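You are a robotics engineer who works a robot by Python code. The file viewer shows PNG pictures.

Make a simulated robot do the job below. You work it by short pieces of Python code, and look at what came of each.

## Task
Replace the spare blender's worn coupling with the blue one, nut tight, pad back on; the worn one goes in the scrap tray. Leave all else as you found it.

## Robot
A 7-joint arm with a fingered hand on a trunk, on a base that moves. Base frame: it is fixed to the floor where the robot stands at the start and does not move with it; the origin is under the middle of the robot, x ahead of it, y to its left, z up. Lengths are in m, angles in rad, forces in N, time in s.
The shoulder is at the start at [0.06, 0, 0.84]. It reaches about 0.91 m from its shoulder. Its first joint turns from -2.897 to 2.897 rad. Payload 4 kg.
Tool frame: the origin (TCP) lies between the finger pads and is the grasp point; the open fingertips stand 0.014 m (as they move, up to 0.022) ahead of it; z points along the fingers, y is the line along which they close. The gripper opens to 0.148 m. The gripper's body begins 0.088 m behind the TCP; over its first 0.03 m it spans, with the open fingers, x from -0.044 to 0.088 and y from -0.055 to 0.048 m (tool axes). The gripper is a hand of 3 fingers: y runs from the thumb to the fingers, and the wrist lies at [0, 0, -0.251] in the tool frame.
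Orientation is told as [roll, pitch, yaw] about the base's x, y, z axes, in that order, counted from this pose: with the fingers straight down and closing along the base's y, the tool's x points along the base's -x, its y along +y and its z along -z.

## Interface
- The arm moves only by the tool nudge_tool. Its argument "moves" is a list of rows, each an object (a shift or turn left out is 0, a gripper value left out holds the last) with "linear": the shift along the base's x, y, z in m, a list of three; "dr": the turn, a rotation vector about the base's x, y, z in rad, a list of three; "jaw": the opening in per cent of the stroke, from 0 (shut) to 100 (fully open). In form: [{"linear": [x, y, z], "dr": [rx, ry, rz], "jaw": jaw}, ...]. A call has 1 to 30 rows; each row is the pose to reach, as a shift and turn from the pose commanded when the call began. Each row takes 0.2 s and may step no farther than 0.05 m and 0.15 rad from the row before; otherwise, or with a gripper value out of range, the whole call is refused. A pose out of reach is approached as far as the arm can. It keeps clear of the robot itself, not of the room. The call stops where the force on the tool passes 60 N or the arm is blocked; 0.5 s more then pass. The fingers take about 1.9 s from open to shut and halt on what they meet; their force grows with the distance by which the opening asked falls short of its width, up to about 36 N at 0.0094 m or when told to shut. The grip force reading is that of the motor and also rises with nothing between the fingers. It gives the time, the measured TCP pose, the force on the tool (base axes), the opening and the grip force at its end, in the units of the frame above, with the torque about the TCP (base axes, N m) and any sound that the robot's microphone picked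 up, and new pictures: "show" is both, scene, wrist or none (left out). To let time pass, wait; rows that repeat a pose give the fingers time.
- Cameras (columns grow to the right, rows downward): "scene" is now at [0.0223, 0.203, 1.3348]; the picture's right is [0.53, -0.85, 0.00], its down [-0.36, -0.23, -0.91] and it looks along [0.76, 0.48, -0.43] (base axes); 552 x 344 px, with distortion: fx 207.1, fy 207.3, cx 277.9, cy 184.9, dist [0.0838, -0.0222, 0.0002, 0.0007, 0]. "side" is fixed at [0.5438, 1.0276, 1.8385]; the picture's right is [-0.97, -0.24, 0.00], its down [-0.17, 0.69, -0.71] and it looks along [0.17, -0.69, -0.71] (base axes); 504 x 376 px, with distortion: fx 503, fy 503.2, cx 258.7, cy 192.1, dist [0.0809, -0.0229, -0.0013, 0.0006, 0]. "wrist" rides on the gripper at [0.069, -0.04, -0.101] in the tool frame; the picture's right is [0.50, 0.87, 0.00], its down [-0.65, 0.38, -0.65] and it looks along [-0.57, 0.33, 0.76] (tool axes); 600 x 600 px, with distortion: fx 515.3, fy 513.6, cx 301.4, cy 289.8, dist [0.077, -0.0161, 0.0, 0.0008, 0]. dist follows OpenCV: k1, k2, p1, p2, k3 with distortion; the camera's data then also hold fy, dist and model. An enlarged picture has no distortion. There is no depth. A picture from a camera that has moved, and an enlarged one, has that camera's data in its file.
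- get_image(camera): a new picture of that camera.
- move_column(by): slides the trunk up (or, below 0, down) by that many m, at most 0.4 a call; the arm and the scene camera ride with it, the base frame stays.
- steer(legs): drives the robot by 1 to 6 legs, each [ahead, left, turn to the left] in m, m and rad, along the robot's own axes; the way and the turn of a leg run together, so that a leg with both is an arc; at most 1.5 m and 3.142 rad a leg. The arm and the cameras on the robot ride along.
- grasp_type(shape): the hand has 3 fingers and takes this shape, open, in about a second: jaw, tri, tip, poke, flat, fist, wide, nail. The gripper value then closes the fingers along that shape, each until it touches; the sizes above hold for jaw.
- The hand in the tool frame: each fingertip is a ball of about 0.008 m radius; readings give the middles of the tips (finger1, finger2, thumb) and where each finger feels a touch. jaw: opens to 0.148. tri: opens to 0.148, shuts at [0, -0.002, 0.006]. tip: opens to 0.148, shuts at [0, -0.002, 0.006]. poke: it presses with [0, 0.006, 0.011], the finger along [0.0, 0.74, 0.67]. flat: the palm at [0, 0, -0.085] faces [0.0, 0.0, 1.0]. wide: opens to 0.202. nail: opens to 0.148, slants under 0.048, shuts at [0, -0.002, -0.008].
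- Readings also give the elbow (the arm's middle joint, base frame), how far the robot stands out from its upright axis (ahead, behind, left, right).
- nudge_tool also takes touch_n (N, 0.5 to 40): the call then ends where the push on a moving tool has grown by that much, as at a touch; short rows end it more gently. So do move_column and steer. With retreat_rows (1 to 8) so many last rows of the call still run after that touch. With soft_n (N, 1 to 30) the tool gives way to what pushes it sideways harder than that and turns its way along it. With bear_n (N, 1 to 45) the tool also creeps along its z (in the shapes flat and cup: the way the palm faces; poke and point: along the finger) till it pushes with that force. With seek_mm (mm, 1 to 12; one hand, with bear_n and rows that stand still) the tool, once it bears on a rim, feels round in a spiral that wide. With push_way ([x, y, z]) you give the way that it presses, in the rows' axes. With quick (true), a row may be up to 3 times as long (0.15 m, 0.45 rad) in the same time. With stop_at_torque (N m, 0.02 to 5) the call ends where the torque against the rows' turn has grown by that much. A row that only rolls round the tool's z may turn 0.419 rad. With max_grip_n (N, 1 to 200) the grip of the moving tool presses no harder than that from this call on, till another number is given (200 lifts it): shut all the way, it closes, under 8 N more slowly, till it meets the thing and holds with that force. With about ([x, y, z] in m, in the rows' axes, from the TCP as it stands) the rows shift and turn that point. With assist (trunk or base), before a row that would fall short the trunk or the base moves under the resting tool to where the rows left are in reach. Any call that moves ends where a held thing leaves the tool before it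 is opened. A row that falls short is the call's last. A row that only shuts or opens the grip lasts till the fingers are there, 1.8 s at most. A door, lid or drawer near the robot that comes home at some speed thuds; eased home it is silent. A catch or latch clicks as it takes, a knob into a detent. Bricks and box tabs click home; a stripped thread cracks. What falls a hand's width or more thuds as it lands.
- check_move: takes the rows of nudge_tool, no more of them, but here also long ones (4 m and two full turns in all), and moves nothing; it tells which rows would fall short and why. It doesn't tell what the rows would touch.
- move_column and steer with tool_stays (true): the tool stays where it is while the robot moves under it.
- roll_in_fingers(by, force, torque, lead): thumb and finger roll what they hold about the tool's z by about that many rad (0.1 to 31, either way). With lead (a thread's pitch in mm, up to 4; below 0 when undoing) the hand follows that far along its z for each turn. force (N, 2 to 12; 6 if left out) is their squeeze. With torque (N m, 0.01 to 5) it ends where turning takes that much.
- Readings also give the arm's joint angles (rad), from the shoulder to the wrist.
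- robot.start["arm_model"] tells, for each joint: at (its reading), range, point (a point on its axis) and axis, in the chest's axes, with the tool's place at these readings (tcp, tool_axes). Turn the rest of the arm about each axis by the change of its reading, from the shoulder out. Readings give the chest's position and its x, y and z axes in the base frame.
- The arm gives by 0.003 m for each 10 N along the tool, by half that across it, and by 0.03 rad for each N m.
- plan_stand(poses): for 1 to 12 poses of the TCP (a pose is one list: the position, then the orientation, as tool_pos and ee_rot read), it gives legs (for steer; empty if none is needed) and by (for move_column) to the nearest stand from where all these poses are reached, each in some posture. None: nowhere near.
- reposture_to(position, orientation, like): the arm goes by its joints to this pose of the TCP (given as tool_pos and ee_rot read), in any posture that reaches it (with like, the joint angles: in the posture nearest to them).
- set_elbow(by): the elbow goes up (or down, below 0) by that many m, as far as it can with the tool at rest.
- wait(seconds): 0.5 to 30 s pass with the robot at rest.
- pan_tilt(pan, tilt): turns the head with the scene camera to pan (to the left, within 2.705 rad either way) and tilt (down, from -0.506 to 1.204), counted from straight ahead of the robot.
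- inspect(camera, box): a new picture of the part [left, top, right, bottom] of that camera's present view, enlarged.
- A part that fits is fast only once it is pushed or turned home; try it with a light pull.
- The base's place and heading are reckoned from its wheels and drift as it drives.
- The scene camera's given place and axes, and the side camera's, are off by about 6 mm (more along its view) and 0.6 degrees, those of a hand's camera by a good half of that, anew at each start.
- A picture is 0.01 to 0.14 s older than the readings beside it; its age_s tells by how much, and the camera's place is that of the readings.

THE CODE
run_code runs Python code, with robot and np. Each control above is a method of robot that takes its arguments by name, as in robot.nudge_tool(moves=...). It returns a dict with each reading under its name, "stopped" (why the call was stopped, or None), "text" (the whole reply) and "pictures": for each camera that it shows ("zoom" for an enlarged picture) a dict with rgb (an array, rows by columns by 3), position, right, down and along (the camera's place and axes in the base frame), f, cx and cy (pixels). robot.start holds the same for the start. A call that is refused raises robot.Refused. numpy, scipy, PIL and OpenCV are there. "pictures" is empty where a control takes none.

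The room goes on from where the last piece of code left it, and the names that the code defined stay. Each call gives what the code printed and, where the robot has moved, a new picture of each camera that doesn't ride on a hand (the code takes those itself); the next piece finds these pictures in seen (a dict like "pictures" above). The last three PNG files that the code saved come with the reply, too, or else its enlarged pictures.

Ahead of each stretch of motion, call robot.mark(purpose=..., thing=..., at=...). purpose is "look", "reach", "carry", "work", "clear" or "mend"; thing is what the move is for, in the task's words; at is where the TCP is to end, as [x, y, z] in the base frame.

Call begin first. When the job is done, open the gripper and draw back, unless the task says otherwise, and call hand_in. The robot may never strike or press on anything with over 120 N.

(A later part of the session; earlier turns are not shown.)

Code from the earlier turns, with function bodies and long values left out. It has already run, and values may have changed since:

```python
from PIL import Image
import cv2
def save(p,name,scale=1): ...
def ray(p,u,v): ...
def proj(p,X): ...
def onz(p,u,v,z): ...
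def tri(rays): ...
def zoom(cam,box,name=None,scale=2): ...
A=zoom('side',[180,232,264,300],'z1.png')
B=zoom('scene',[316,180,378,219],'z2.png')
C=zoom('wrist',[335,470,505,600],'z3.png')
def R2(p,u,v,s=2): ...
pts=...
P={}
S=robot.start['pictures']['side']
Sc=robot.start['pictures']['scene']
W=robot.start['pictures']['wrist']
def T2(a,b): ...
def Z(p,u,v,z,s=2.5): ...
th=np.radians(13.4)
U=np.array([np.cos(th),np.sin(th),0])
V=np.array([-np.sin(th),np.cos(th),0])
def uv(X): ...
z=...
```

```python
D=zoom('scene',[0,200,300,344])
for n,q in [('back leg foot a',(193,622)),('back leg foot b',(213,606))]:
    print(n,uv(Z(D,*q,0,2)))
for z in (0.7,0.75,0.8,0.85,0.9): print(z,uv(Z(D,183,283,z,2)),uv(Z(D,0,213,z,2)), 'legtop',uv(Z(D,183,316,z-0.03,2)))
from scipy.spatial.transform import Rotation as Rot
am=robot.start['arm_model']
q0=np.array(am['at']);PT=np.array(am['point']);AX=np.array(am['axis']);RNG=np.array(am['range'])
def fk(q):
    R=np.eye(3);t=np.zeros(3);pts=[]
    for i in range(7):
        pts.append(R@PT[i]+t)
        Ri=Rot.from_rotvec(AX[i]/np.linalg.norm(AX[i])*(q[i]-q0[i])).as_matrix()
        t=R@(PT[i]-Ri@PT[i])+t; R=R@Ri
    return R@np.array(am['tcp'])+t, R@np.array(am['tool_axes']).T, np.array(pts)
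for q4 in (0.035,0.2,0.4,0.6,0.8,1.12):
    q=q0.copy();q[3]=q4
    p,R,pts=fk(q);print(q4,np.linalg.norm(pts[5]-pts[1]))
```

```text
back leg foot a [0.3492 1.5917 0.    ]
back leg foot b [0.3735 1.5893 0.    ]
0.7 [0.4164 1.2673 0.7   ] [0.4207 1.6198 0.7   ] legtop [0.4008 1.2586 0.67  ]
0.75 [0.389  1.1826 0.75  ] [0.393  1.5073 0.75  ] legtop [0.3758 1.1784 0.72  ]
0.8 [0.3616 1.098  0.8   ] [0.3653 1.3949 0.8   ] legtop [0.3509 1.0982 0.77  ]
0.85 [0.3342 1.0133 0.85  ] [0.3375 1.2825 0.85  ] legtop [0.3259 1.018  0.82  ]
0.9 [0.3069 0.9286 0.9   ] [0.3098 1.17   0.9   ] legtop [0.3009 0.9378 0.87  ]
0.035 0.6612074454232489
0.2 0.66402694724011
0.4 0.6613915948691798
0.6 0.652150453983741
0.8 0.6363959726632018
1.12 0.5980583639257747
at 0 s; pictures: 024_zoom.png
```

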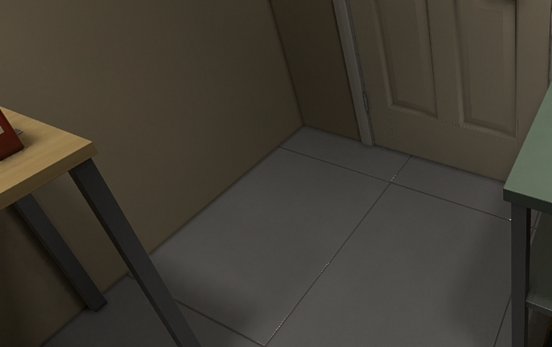

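```python
robot.mark(purpose='look',thing='the floor on the way to the spare blender',at=[0.377,0.016,1.096])
r=robot.pan_tilt(pan=1.5,tilt=0.95); print(r['text'])
p=r['pictures']['scene']
im=p['rgb'].astype(np.uint8).copy(); im=cv2.resize(im,None,fx=2.5,fy=2.5,interpolation=cv2.INTER_CUBIC)
im=np.clip(im*1.5,0,255).astype(np.uint8)
def B2(u,v,z=0): return U*u+V*v+np.array([0,0,z])
for u in np.arange(-0.6,1.21,0.2):
    for v in np.arange(0.2,1.41,0.2):
        X=B2(u,v)
        if (X-p['position'])@p['along']>0.5:
            a=(proj(p,X)+.5)*2.5
            if abs(a).max()<3000:
                cv2.circle(im,tuple(int(t) for t in a),2,(255,255,0),-1); cv2.putText(im,f'{u:.1f},{v:.1f}',tuple(int(t) for t in a),0,0.35,(255,255,0))
Image.fromarray(im).save('z1.png')
```

```text
time_s: 1.6
tool_pos: [0.377, 0.0161, 1.0958]
ee_rot: [0.0, -0.001, 0.0]
wrist_force: [0.2, 0.0, -0.9]
moment: [0.01, -0.02, 0.0]
grip_width: 0.148
grasp_force: 0.0
shape: jaw
fingertips: [[0.0713, 0.0407, 0.0057], [-0.0714, 0.0396, 0.0065], [-0.0004, -0.0816, 0.0059]]
joint angles: [-0.049, 0.01, 0.003, 1.121, 0.0, 2.011, -1.518]
elbow: [0.1006, 0.0018, 1.1738]
trunk travel left (down, up): [-0.275, 0.315]
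robot x, y, heading: [-0.0004, -0.0031, -0.003]
stands out: [0.46, 0.285, 0.27, 0.261]
chest position: [0.0004, 0.0001, 0.8403]
chest axes: [[1.0, 0.0, 0.0], [0.0, 1.0, -0.0001], [0.0, 0.0001, 1.0]]
head pan, tilt: [1.499, 0.949]
at 2 s; pictures: scene, side, z1.png
```

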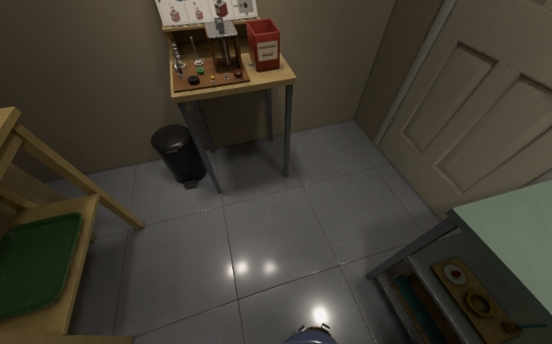

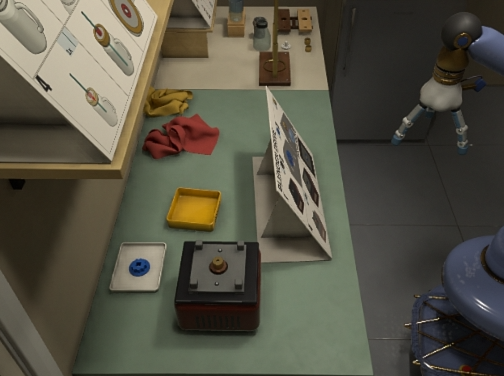

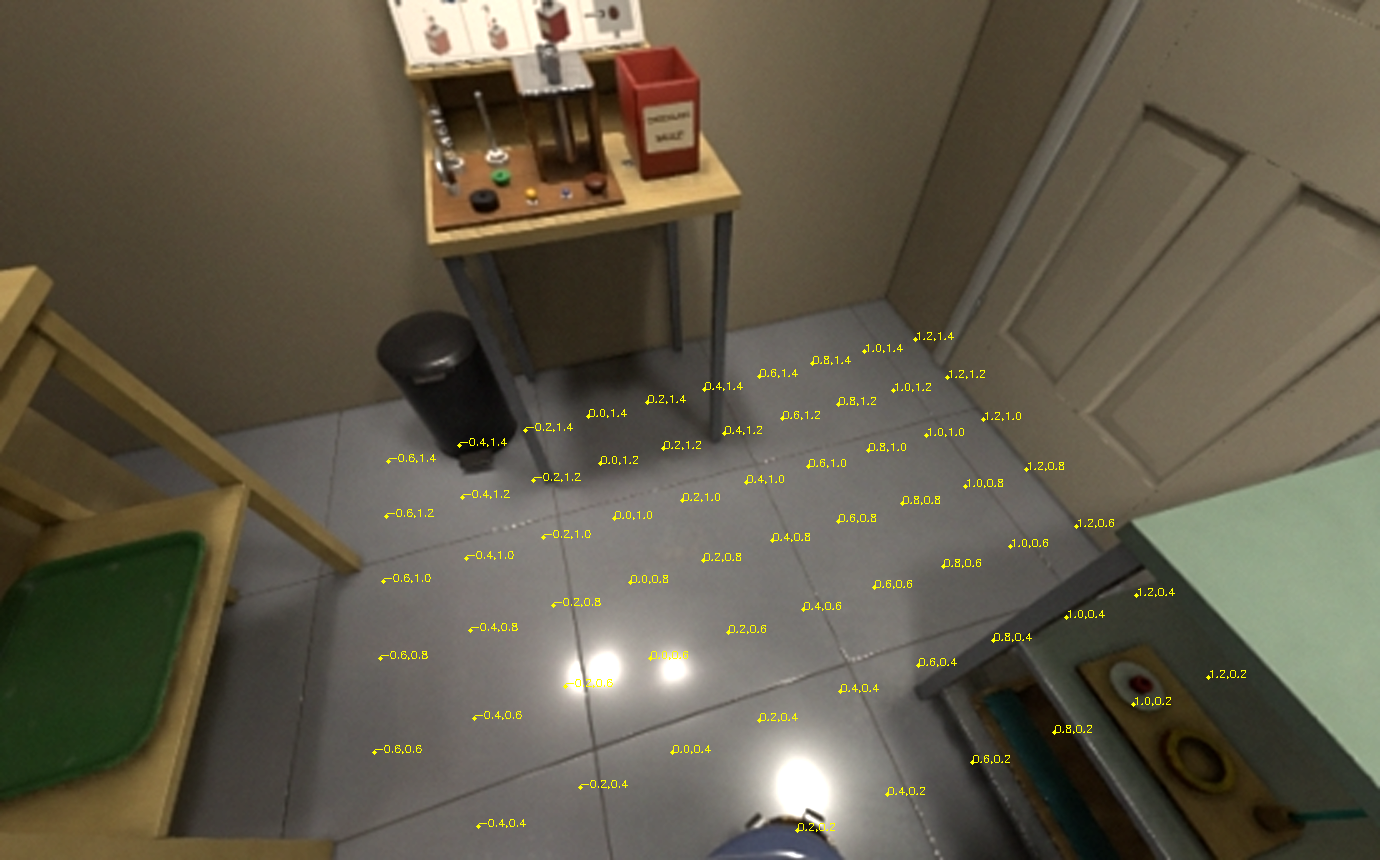

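```python
def leg(p0,p1):
    d=np.array(p1[:2])-np.array(p0[:2]); c,s=np.cos(p0[2]),np.sin(p0[2])
    d=np.array([c*d[0]+s*d[1],-s*d[0]+c*d[1]]); t=p1[2]-p0[2]
    if abs(t)<1e-4: return [float(d[0]),float(d[1]),float(t)]
    Vm=np.array([[np.sin(t),-(1-np.cos(t))],[1-np.cos(t),np.sin(t)]])/t
    a=np.linalg.solve(Vm,d); return [float(a[0]),float(a[1]),float(t)]
H=th-np.pi/2
p0=r['robot x, y, heading']; p1=list(B2(0.30,0.77)[:2])+[H]
L=leg(p0,p1); print(L,p1)
robot.mark(purpose='reach',thing='the pad of the spare blender',at=[0.78,0.49,1.096])
r=robot.steer(legs=[L]); print(r['text'])
print(uv(np.array(list(r['robot x, y, heading'][:2])+[0])))
```

```text
[-0.4539381324864885, 0.7705863304308713, -1.3339222070276564] [np.float64(0.11338687777231779), np.float64(0.8185617972694825), np.float64(-1.3369222070276563)]
time_s: 8.2
tool_pos: [0.2361, 0.4851, 1.0962]
ee_rot: [0.0, 0.001, -1.31]
wrist_force: [-0.3, 0.9, 0.1]
moment: [0.01, 0.0, -0.02]
grip_width: 0.148
grasp_force: 0.0
shape: jaw
fingertips: [[0.0713, 0.0407, 0.0057], [-0.0714, 0.0396, 0.0065], [-0.0004, -0.0816, 0.0059]]
joint angles: [-0.049, 0.01, 0.003, 1.121, 0.0, 2.011, -1.518]
elbow: [0.1506, 0.7469, 1.1748]
trunk travel left (down, up): [-0.275, 0.315]
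robot x, y, heading: [0.1203, 0.8472, -1.313]
stands out: [0.46, 0.31, 0.316, 0.305]
chest position: [0.1229, 0.8447, 0.8404]
chest axes: [[0.257, -0.9664, -0.0003], [0.9664, 0.257, 0.0002], [-0.0002, -0.0003, 1.0]]
head pan, tilt: [1.499, 0.949]
cut short: leg 1
[0.3134 0.7963 0.    ]
at 8 s; pictures: scene, side
```

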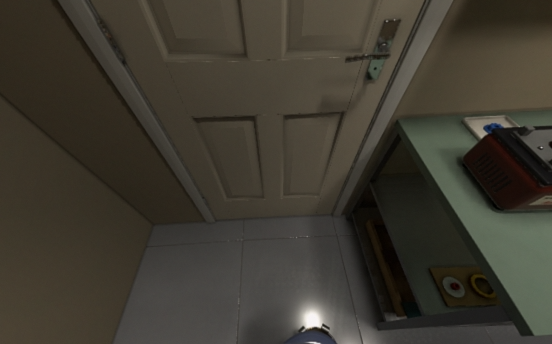

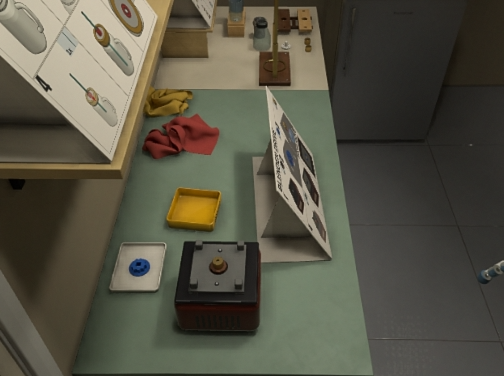

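```python
print(r['stopped'], [k for k in r.keys()])
p=r['pictures']['scene']; save(p,'c.png',2.5)
print({a:b for a,b in p.items() if a!='rgb'})
E=zoom('scene',[370,90,552,344],'z1.png')
for X in (B2(0.5242,0.368,.78),B2(1.172,0.370,.78),P['nut']): print((proj(p,X)+.5)*2.5,(proj(E,X)+.5)*2)
```

```text
None ['stopped', 'text', 'time_s', 'tool_pos', 'ee_rot', 'wrist_force', 'moment', 'grip_width', 'grasp_force', 'shape', 'fingertips', 'joint angles', 'elbow', 'trunk travel left (down, up)', 'robot x, y, heading', 'stands out', 'chest position', 'chest axes', 'head pan, tilt', 'cut short', 'pictures']
{'position': array([0.3271, 0.9558, 1.2896]), 'right': array([ 0.1868, -0.9824, -0.0003]), 'down': array([-0.7988, -0.1517, -0.5822]), 'along': array([ 0.5719,  0.109 , -0.8131]), 'f': 207.1, 'cx': 277.9, 'cy': 184.9, 'fy': 207.3, 'dist': array([ 0.0838, -0.0222,  0.0002,  0.0007,  0.    ]), 'model': 'radial', 'age_s': 0.021}
[1347.454   853.5136] [987.5812 673.1483]
[1001.5694  305.4638] [639.2358  88.725 ]
[1449.485   365.9831] [1095.0964  160.1899]
at 8 s; pictures: c.png, z1.png
```

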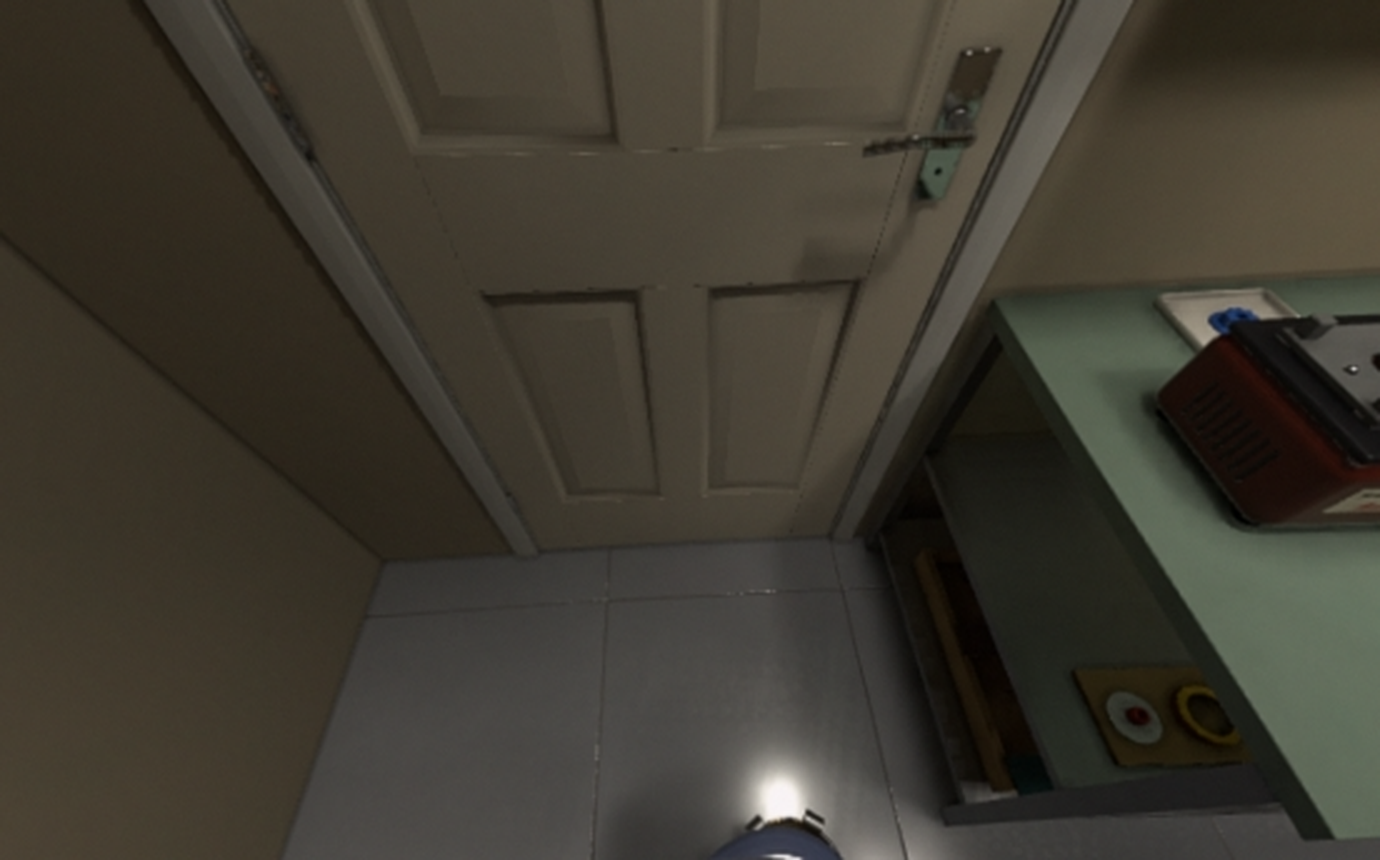

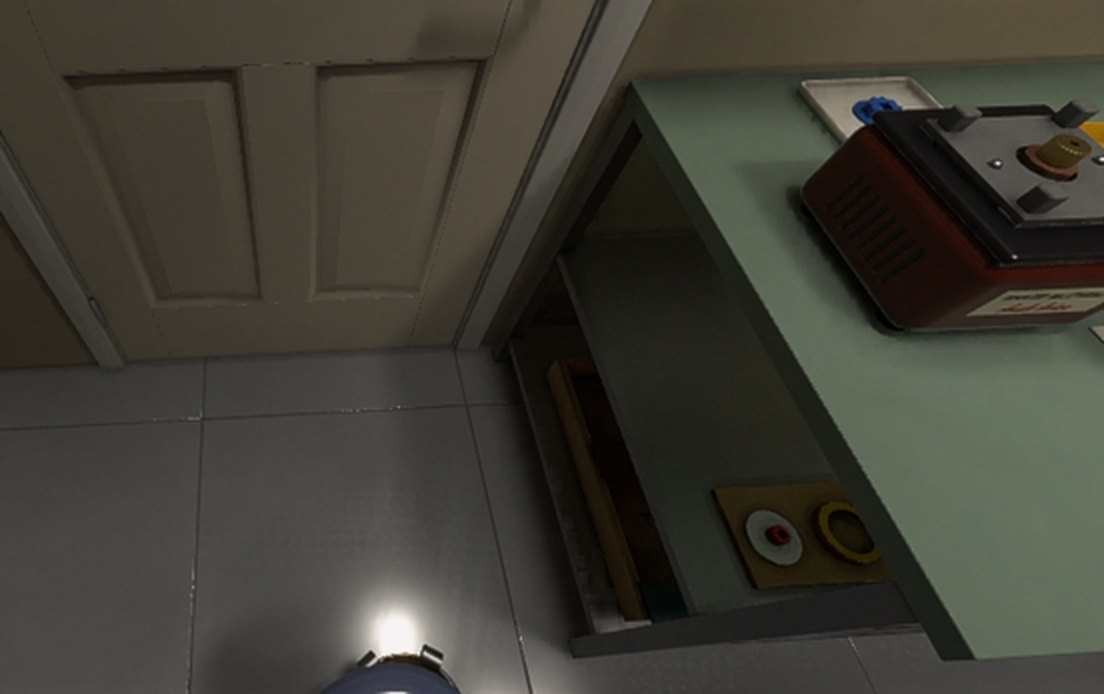

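```python
for n,q,z in [('FL',(975,658),.78),('BL',(632,80),.78),('legF',(573,656),0),('legB',(494,357),0),('nut',(1074,146),.942),('doorframe',(460,349),0)]:
    print(n,uv(Z(E,*q,z,2)))
print('handle',[uv(Z(p,864,151,z)) for z in (1.0,1.02,1.04)])
```

```text
FL [0.533  0.3705 0.78  ]
BL [1.1896 0.3726 0.78  ]
legF [0.5592 0.3591 0.    ]
legB [ 1.1605  0.3612 -0.    ]
nut [0.8791 0.1856 0.942 ]
doorframe [1.1856 0.4388 0.    ]
handle [array([1.1759, 0.6321, 1.    ]), array([1.1319, 0.6475, 1.02  ]), array([1.088 , 0.6628, 1.04  ])]
at 8 s; pictures: none, as the robot has not moved
```

```python
p0=r['robot x, y, heading']; p1=list(B2(0.82,0.705)[:2])+[H]
L=leg(p0,p1); print(L,p1)
robot.mark(purpose='reach',thing='the pad of the spare blender',at=[0.74,0.51,1.096])
r=robot.steer(legs=[L]); print(r['text'])
print(uv(np.array(list(r['robot x, y, heading'][:2])+[0])), uv(np.array(r['tool_pos'])))
```

```text
[0.09731205163682036, 0.5055225486819088, -0.02392220702765635] [np.float64(0.6342939481683243), np.float64(0.8758402750028336), np.float64(-1.3369222070276563)]
time_s: 11.5
tool_pos: [0.7522, 0.5106, 1.0959]
ee_rot: [-0.001, 0.0, -1.336]
wrist_force: [-0.8, -0.6, 0.8]
moment: [0.0, -0.05, -0.03]
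grip_width: 0.148
grasp_force: 0.1
shape: jaw
fingertips: [[0.0713, 0.0407, 0.0057], [-0.0714, 0.0396, 0.0065], [-0.0004, -0.0816, 0.0059]]
joint angles: [-0.049, 0.01, 0.003, 1.121, 0.0, 2.011, -1.518]
elbow: [0.6715, 0.7784, 1.1744]
trunk travel left (down, up): [-0.275, 0.315]
robot x, y, heading: [0.6489, 0.8751, -1.337]
stands out: [0.459, 0.295, 0.299, 0.285]
chest position: [0.6477, 0.8735, 0.8402]
chest axes: [[0.2336, -0.9723, 0.0002], [0.9723, 0.2336, 0.0005], [-0.0005, 0.0, 1.0]]
head pan, tilt: [1.499, 0.949]
[0.834  0.7009 0.    ] [0.8501 0.3224 1.0959]
at 11 s; pictures: scene, side
```

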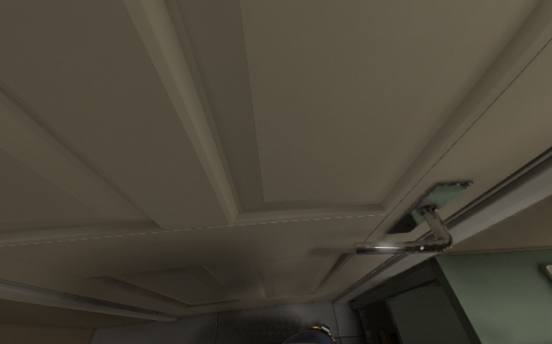

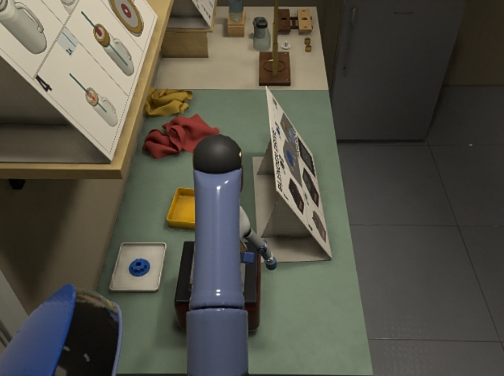

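```python
robot.mark(purpose='reach',thing='the pad of the spare blender',at=[0.752,0.511,1.096])
r=robot.move_column(by=0.14,tool_stays=True); print(r['text'])
robot.mark(purpose='look',thing='the spare blender',at=[0.752,0.511,1.096])
r=robot.pan_tilt(pan=-0.25,tilt=0.85); print(r['text'])
w1=robot.get_image(camera='wrist')['pictures']['wrist']; save(w1,'w.png',1.5)
c1=r['pictures']['scene']; save(c1,'c.png',2.5)
```

```text
time_s: 14.2
tool_pos: [0.7531, 0.5103, 1.0962]
ee_rot: [-0.001, 0.0, -1.336]
wrist_force: [0.3, 0.3, -0.8]
moment: [0.02, 0.02, 0.03]
grip_width: 0.148
grasp_force: 0.0
shape: jaw
fingertips: [[0.0713, 0.0407, 0.0057], [-0.0714, 0.0396, 0.0065], [-0.0004, -0.0816, 0.0059]]
joint angles: [-0.04, -0.127, 0.01, 1.726, 0.002, 1.543, -1.52]
elbow: [0.6608, 0.8194, 1.3186]
trunk travel left (down, up): [-0.415, 0.175]
robot x, y, heading: [0.6486, 0.8751, -1.337]
stands out: [0.46, 0.294, 0.299, 0.285]
chest position: [0.649, 0.8734, 0.9804]
chest axes: [[0.2337, -0.9723, 0.0], [0.9723, 0.2337, -0.0001], [0.0001, 0.0, 1.0]]
head pan, tilt: [1.499, 0.949]
time_s: 16.4
tool_pos: [0.7531, 0.5104, 1.0967]
ee_rot: [-0.001, -0.002, -1.336]
wrist_force: [0.3, 0.1, 0.9]
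moment: [0.01, -0.01, 0.01]
grip_width: 0.148
grasp_force: 0.2
shape: jaw
fingertips: [[0.0713, 0.0407, 0.0057], [-0.0714, 0.0396, 0.0065], [-0.0004, -0.0816, 0.0059]]
joint angles: [-0.04, -0.129, 0.01, 1.726, 0.002, 1.545, -1.52]
elbow: [0.6608, 0.8194, 1.3186]
trunk travel left (down, up): [-0.415, 0.175]
robot x, y, heading: [0.6486, 0.8751, -1.337]
stands out: [0.46, 0.294, 0.321, 0.285]
chest position: [0.649, 0.8734, 0.9804]
chest axes: [[0.2337, -0.9723, 0.0], [0.9723, 0.2337, -0.0001], [0.0001, 0.0, 1.0]]
head pan, tilt: [-0.248, 0.852]
at 16 s; pictures: scene, side, w.png, c.png
```

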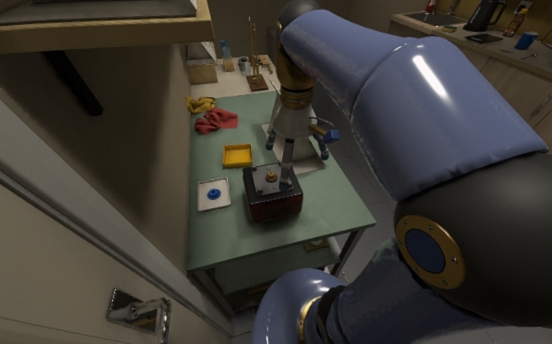

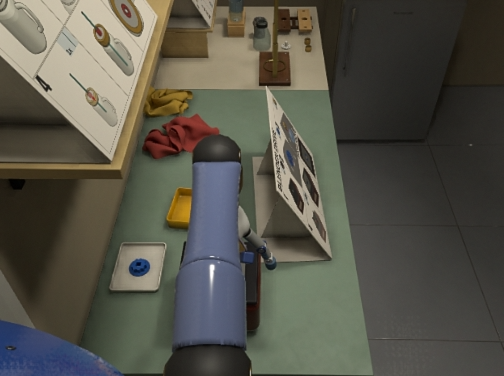

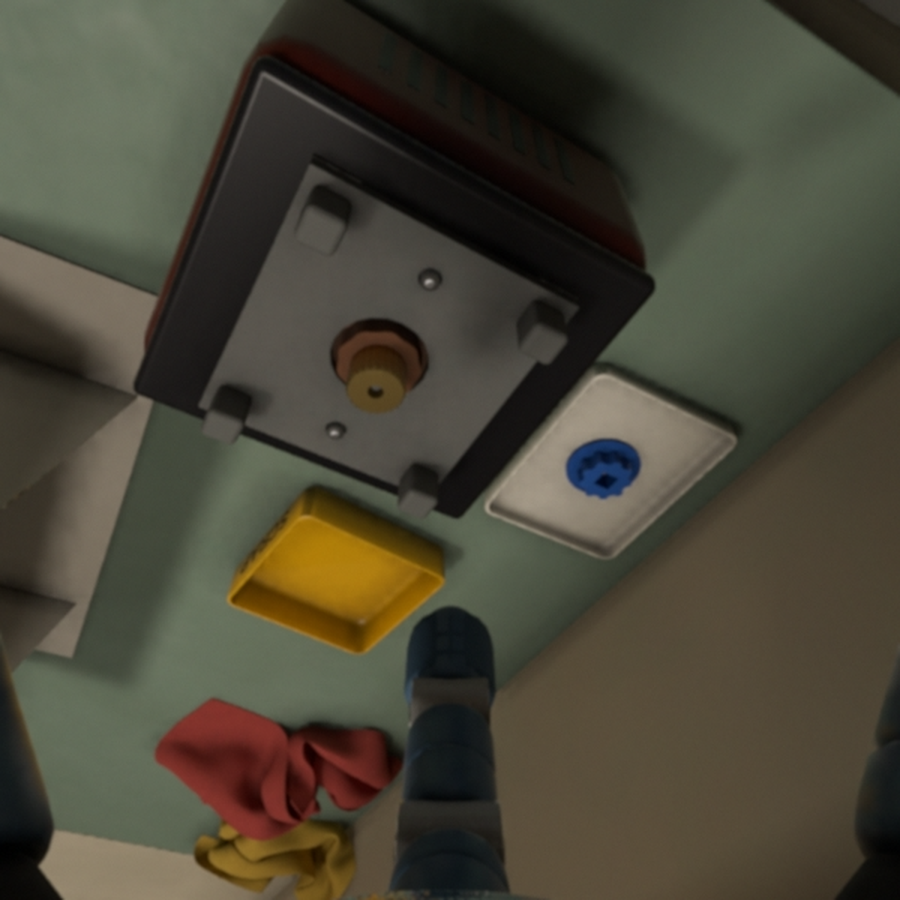

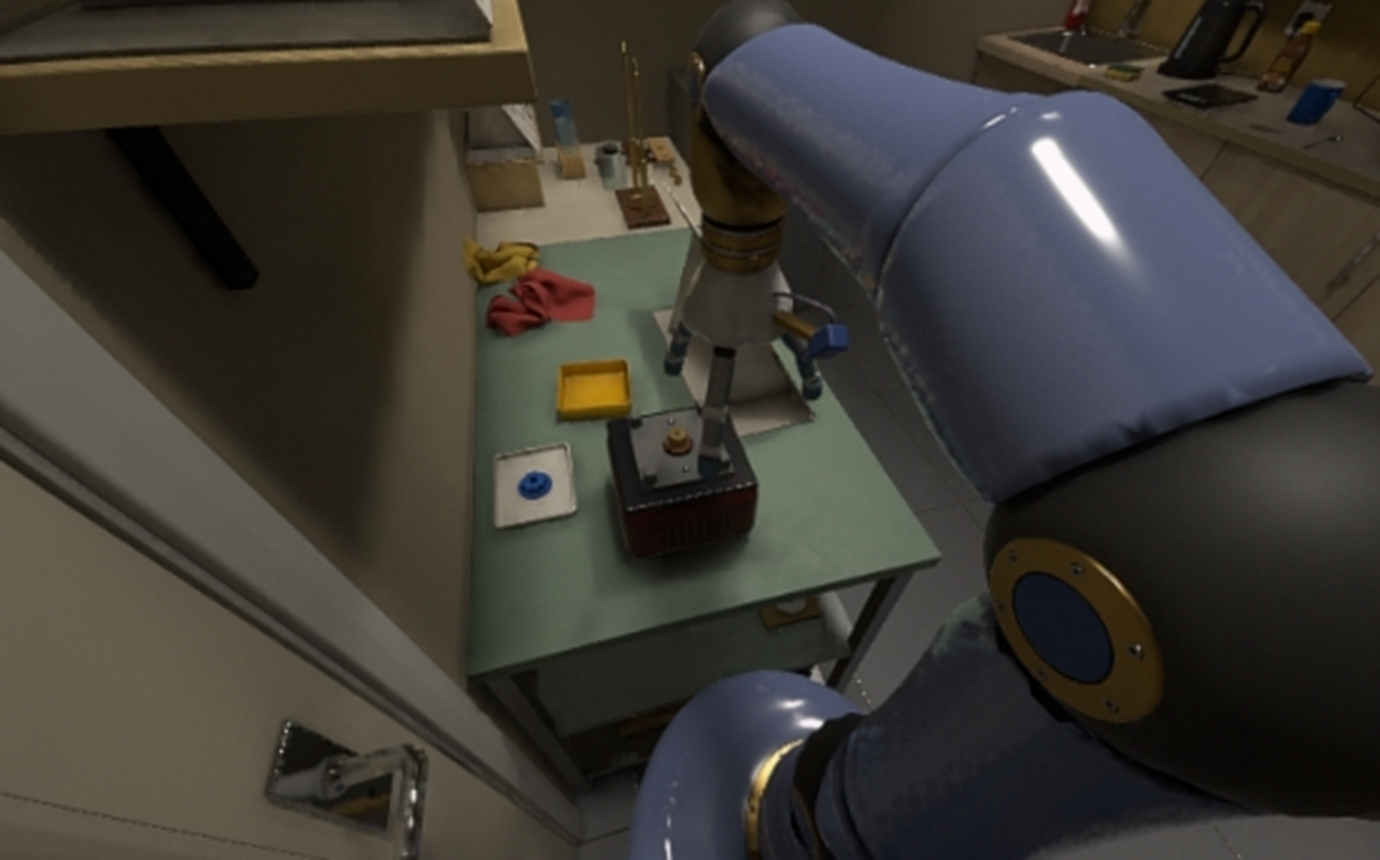

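```python
W1=zoom('wrist',[110,85,410,385],'z1.png'); 
C1=zoom('scene',[238,156,308,200],'z2.png')
W1b=zoom('wrist',[352,262,452,362],'z3.png')
st1=r
for p in (W1,C1,W1b): print({a:b for a,b in p.items() if a!='rgb'})
```

```text
{'position': array([0.699 , 0.5691, 1.1966]), 'right': array([ 0.7253,  0.6885, -0.0008]), 'down': array([ 0.5207, -0.5479,  0.6547]), 'along': array([ 0.4503, -0.4753, -0.7559]), 'f': 1036.6, 'cx': 381.8, 'cy': 408.4, 'age_s': 0.024}
{'position': array([0.7804, 0.8845, 1.4374]), 'right': array([-0.9999,  0.0119,  0.0001]), 'down': array([ 0.0089,  0.7519, -0.6593]), 'along': array([-0.0079, -0.6592, -0.7519]), 'f': 1633.5, 'cx': 314.4, 'cy': 227.5, 'age_s': 0.029}
{'position': array([0.699 , 0.5691, 1.1966]), 'right': array([ 0.7253,  0.6885, -0.0008]), 'down': array([ 0.5207, -0.5479,  0.6547]), 'along': array([ 0.4503, -0.4753, -0.7559]), 'f': 3088.6, 'cx': -299.4, 'cy': 167.0, 'age_s': 0.024}
at 16 s; pictures: z1.png, z2.png, z3.png
```

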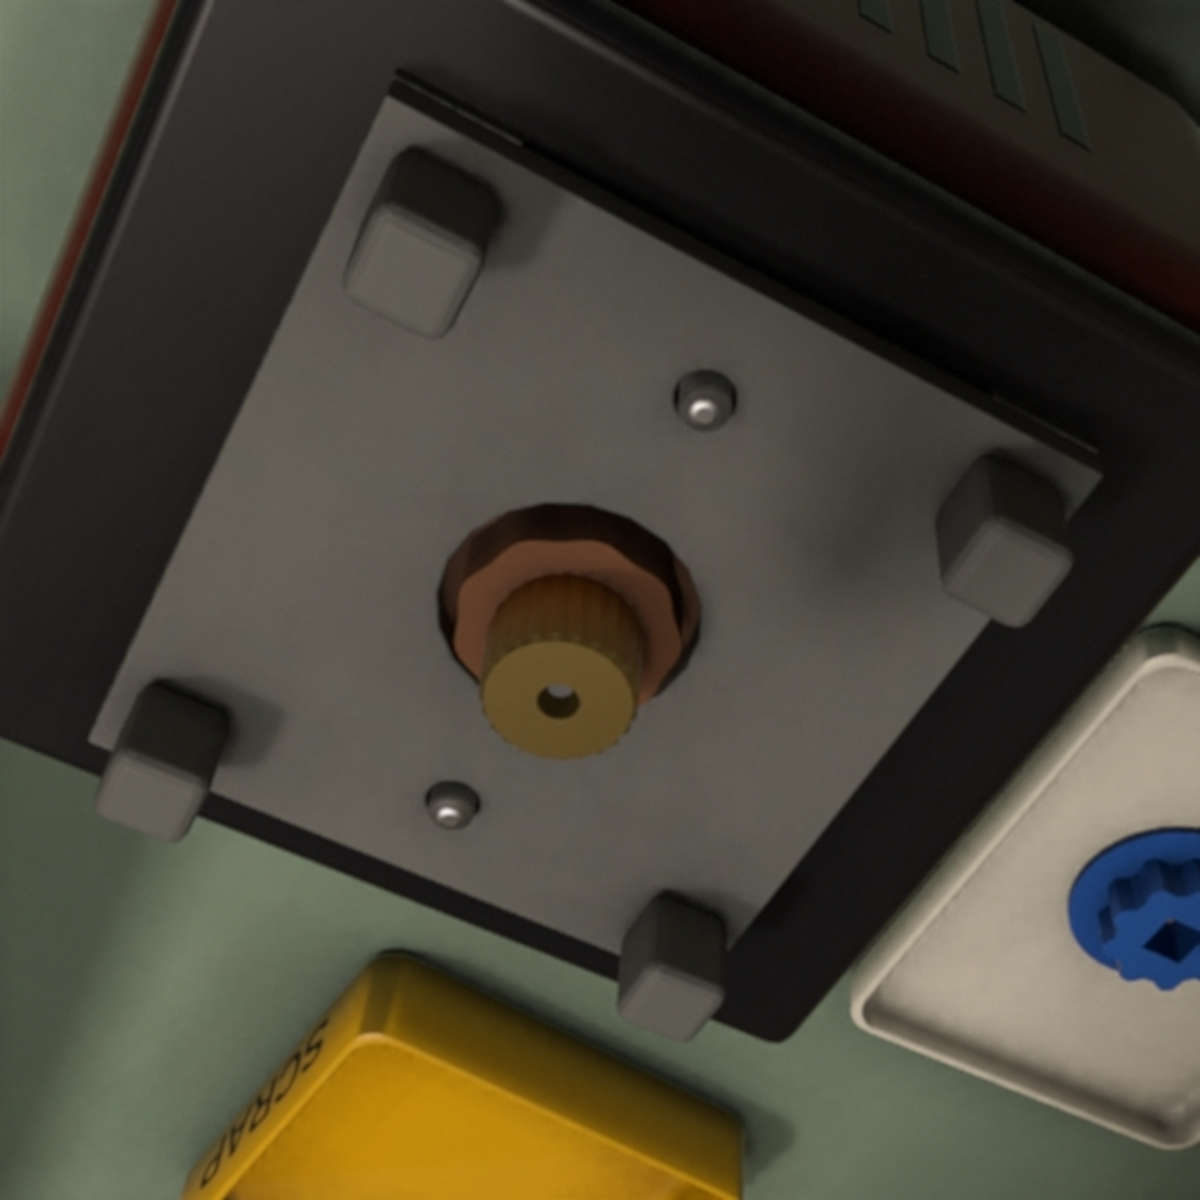

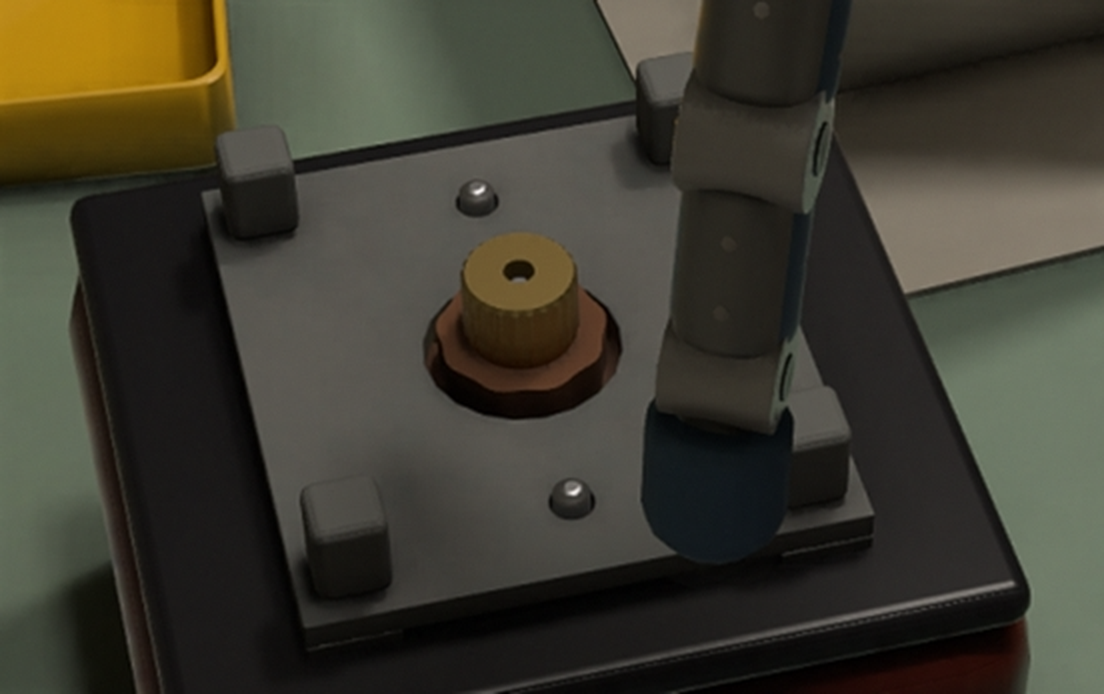

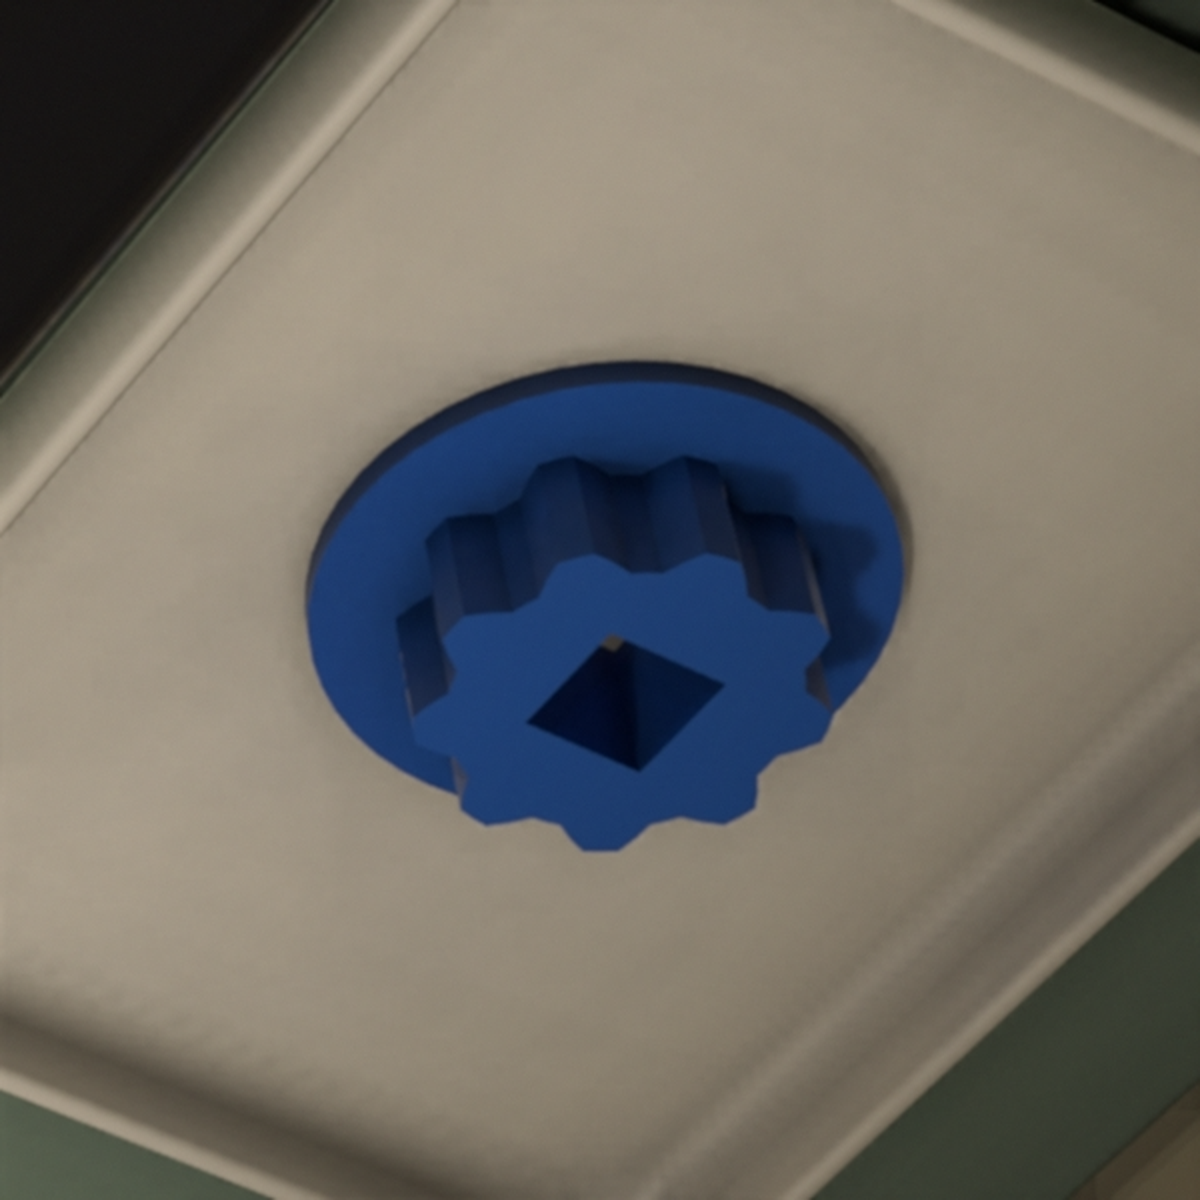

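```python
def Z2(p,u,v,z): return Z(p,u,v,z,2)
obsW1={'cFL':(388,95),'cBL':(1103,474),'cFR':(89,740),'hL':(705,400),'hR':(453,803),'nut':(558,701),'pFL':(413,272),'pBL':(1006,576),'pFR':(152,799),'pBR':(670,1002)}
obsC1={'cFL':(873,514),'cBL':(305,630),'cBR':(201,192),'hL':(572,499),'hR':(477,201),'nut':(518,270),'pBL':(343,508),'pBR':(253,152)}
for k in obsW1:
    if k in obsC1:
        X,e=tri([R2(W1,*obsW1[k]),R2(C1,*obsC1[k])]); print(k,X,uv(X),np.round(e,4))
for z in (0.916,0.92):
    q={k:Z2(W1,*obsW1[k],z) for k in ('cFL','cBL','cFR','hL','hR')}
    print(z,'u-size',np.linalg.norm(q['cFL']-q['cBL']),'v-size',np.linalg.norm(q['cFL']-q['cFR']),'pins',np.linalg.norm(q['hL']-q['hR']),'ctr',(q['cBL']+q['cFR'])/2,(q['hL']+q['hR'])/2)
    d=q['cBL']-q['cFL'];d2=q['cFL']-q['cFR'];d3=q['hL']-q['hR'];print(np.degrees([np.arctan2(d[1],d[0]),np.arctan2(d2[1],d2[0])-np.pi/2,np.arctan2(d3[1],d3[0])-np.pi/2]))
    c=(q['hL']+q['hR'])/2
    o,dd=R2(W1,*obsW1['nut']); t=((c-o)[:2]@dd[:2])/(dd[:2]@dd[:2]); print('nut top',o+t*dd)
sq=[(613,636),(724,685),(639,772),(526,722)]
q=[Z2(W1b,*a,0.797) for a in sq]; print(np.mean(q,0),uv(np.mean(q,0)))
for i in range(4):
    d=q[(i+1)%4]-q[i]; print(np.linalg.norm(d),np.degrees(np.arctan2(d[1],d[0]))%90)
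```

```text
cFL [0.7305 0.4675 0.9469] [0.819  0.2855 0.9469] [0.0038 0.0038]
cBL [0.8401 0.4901 0.94  ] [0.9308 0.2821 0.94  ] [0.0024 0.0024]
hL [0.7885 0.4626 0.9461] [0.8742 0.2673 0.9461] [0.0026 0.0026]
hR [0.8072 0.3848 0.9514] [0.8745 0.1873 0.9514] [0.001 0.001]
nut [0.7978 0.4237 0.9701] [0.8743 0.2273 0.9701] [0.0012 0.0012]
pBL [0.8317 0.4769 0.9605] [0.9196 0.2711 0.9605] [0.0021 0.0021]
pBR [0.8533 0.3843 0.9645] [0.9191 0.1761 0.9645] [0. 0.]
0.916 u-size 0.1208963533683512 v-size 0.13122096687887866 pins 0.09320018163209108 ctr [0.8124 0.4028 0.916 ] [0.8127 0.4022 0.916 ]
[13.605  13.6097 13.6653]
nut top [0.8126 0.4021 0.9387]
0.92 u-size 0.11917295560116171 v-size 0.12935039001674217 pins 0.09187159743206127 ctr [0.8107 0.4052 0.92  ] [0.8111 0.4046 0.92  ]
[13.605  13.6097 13.6653]
nut top [0.811  0.4045 0.9424]
[1.0475 0.3619 0.797 ] [1.1028 0.1093 0.797 ]
0.012366483626811538 14.04821704423581
0.012660957180606006 14.1810012229529
0.01275969575230729 13.574916340762428
0.012560779854981064 12.390184251728556
at 16 s; pictures: none, as the robot has not moved
```

```python
def zline(p,X,u,v,s=2):
    o,d=R2(p,u,v,s); t=((X-o)[:2]@d[:2])/(d[:2]@d[:2]); return (o+t*d)[2]
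for p,top,others in [(B,(208,407),[(207,433),(206,447)]),(B,(833,513),[(830,539),(828,552)]),(C,(932,623),[(923,581),(918,562)]),(A,(746,661),[(746,679),(746,688)]),(C1,(873,514),[(871,535),(870,545)]),(W1,(388,95),[(399,69)])]:
    X=Z2(p,*top,0.918); print([round(zline(p,X,*o)-0.918,4) for o in others])
ctr=np.array([0.8119,0.4034,0.918]); ya=np.radians(13.6)
Ub=np.array([np.cos(ya),np.sin(ya),0]);Vb=np.array([-np.sin(ya),np.cos(ya),0])
def loc(X): d=X-ctr; return np.array([d@Ub,d@Vb,d[2]])
for k in ('pFL','pBL','pFR','pBR'): print(k,loc(Z2(W1,*obsW1[k],0.939)))
print('post FL base',[loc(Z2(W1,*a,0.918)) for a in [(412,143),(502,190)]])
print('blender top',[loc(Z2(W1,*a,0.908)) for a in [(783,1046)]],[loc(Z(w1,*a,0.908,1.5)) for a in [(262,60),(657,282),(133,390),(459,520)]])
print('nut dia',np.linalg.norm(Z2(W1,481,695,0.9405)-Z2(W1,638,703,0.9405)),'hole',np.linalg.norm(Z2(W1,537,700,0.9405)-Z2(W1,580,702,0.9405)))
print('pad hole',np.linalg.norm(Z2(W1,436,605,0.918)-Z2(W1,702,612,0.918)),'pin hole',np.linalg.norm(Z2(W1,673,400,0.918)-Z2(W1,737,401,0.918)),'pin',np.linalg.norm(Z2(W1,678,403,0.919)-Z2(W1,732,404,0.919)))
print('blue flange',np.linalg.norm(Z2(W1b,307,610,0.785)-Z2(W1b,904,565,0.785)),'teeth',np.linalg.norm(Z2(W1b,413,725,0.797)-Z2(W1b,832,680,0.797)))
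```

```text
[np.float64(-0.0067), np.float64(-0.0103)]
[np.float64(-0.0064), np.float64(-0.0096)]
[np.float64(-0.0069), np.float64(-0.01)]
[np.float64(-0.0062), np.float64(-0.0093)]
[np.float64(-0.0068), np.float64(-0.0101)]
[np.float64(-0.0096)]
pFL [-0.0486  0.0543  0.021 ]
pBL [0.0478 0.0534 0.021 ]
pFR [-0.0482 -0.0524  0.021 ]
pBR [ 0.0475 -0.052   0.021 ]
post FL base [array([-0.0547,  0.0612,  0.    ]), array([-0.0409,  0.0612,  0.    ])]
blender top [array([ 0.0877, -0.0807, -0.01  ])] [array([-0.0879,  0.086 , -0.01  ]), array([ 0.0855,  0.0871, -0.01  ]), array([-0.0889, -0.0793, -0.01  ]), array([ 0.0875, -0.0808, -0.01  ])]
nut dia 0.02440263791999459 hole 0.006688853492282052
pad hole 0.04344031494397421 pin hole 0.009689555618983197 pin 0.008154923642025967
blue flange 0.05412049249029131 teeth 0.03749662965480248
at 16 s; pictures: none, as the robot has not moved
```

```python
R0=np.diag([-1.,1,-1])
def Rtool(e): return Rot.from_euler('xyz',e).as_matrix()@R0
def Ryaw(y): return Rtool([0,0,y])
last=r
def show(r,extra=()):
    ks=['stopped','time_s','tool_pos','ee_rot','wrist_force','moment','grip_width','grasp_force','fingertips','joint angles','elbow']
    base=set(robot.start.keys())
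    print(' | '.join(f'{k}: {r.get(k)}' for k in ks+[k for k in r if k not in base]))
def chaikin(p,n=3,cut=0.3):
    p=[np.array(a,float) for a in p]
    for _ in range(n):
        if len(p)<3: break
        q=[p[0]]
        for i in range(len(p)-1):
            a,b=p[i],p[i+1]
            if i>0: q.append(a+0.25*(b-a))
            if i<len(p)-2: q.append(a+0.75*(b-a))
        q.append(p[-1]); p=q
    return np.array(p)
def plan(wps,R=None,jaw=None,step=0.04,rstep=0.13,rspan=(0,1),jspan=(0,1),jaw0=None,n=None,rv=None,smooth=True):
    p0=np.array(last['tool_pos']); Rc=Rtool(last['ee_rot'])
    pts=chaikin([p0]+list(wps)) if smooth else np.array([p0]+list(wps))
    s=np.r_[0,np.cumsum(np.linalg.norm(np.diff(pts,axis=0),axis=1))]; L=s[-1]
    if rv is None: rv=Rot.from_matrix(R@Rc.T).as_rotvec() if R is not None else np.zeros(3)
    ang=np.linalg.norm(rv)
    def ease(t,a=0.22):
        vm=1/(1-a); return np.where(t<a,vm*t*t/(2*a),np.where(t>1-a,1-vm*(1-t)**2/(2*a),vm*(t-a/2)))
    if n is None: n=int(np.ceil(max(1.28*L/step,1.28*ang/rstep/(rspan[1]-rspan[0]),1)))
    rows=[]
    for i in range(1,n+1):
        f=float(ease(np.array(i/n)))
        p=np.array([np.interp(f*L,s,pts[:,k]) for k in range(3)]) if L>0 else p0
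        g=np.clip((f-rspan[0])/(rspan[1]-rspan[0]),0,1)
        row={'linear':[float(a) for a in p-p0],'dr':[float(a) for a in rv*g]}
        if jaw is not None:
            if jaw0 is None: 
                if f>=jspan[0]: row['jaw']=float(jaw)
            else: row['jaw']=float(jaw0+(jaw-jaw0)*np.clip((f-jspan[0])/(jspan[1]-jspan[0]),0,1))
        rows.append(row)
    return rows
def run(rows,**kw):
    global last
    last=robot.nudge_tool(moves=rows,**kw); show(last); return last
YP=ya-np.pi
tgt=ctr-0.002*Vb; tgt[2]=0.975
rows=plan([np.array([tgt[0]-0.008,tgt[1]+0.015,1.04]),tgt],Ryaw(YP))
print(len(rows),robot.check_move(moves=rows)['text'])
robot.mark(purpose='reach',thing='the pad',at=[float(tgt[0]),float(tgt[1]),0.923])
run(rows)
st2=last
w2=robot.get_image(camera='wrist')['pictures']['wrist']; save(w2,'w.png',2)
C2=zoom('scene',[222,120,322,200],'z2.png')
```

```text
16 every row is in reach
fingertips at the last pose, as now bent (base frame): [[0.891, 0.378, 0.969], [0.753, 0.345, 0.969], [0.793, 0.481, 0.969]]
stopped: None | time_s: 19.8 | tool_pos: [0.8117, 0.4006, 0.9758] | ee_rot: [-0.003, 0.001, -2.902] | wrist_force: [0.5, 0.6, 0.5] | moment: [0.05, 0.04, -0.01] | grip_width: 0.148 | grasp_force: 0.2 | fingertips: [[0.0713, 0.0407, 0.0057], [-0.0714, 0.0396, 0.0065], [-0.0004, -0.0816, 0.0059]] | joint angles: [-0.124, 0.26, -0.019, 1.639, 0.007, 1.244, 0.101] | elbow: [0.705, 0.6999, 1.2975] | joints allow a turn about the tool's z of: [2.967, -3.316]
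at 20 s; pictures: scene, side, w.png, z2.png
```

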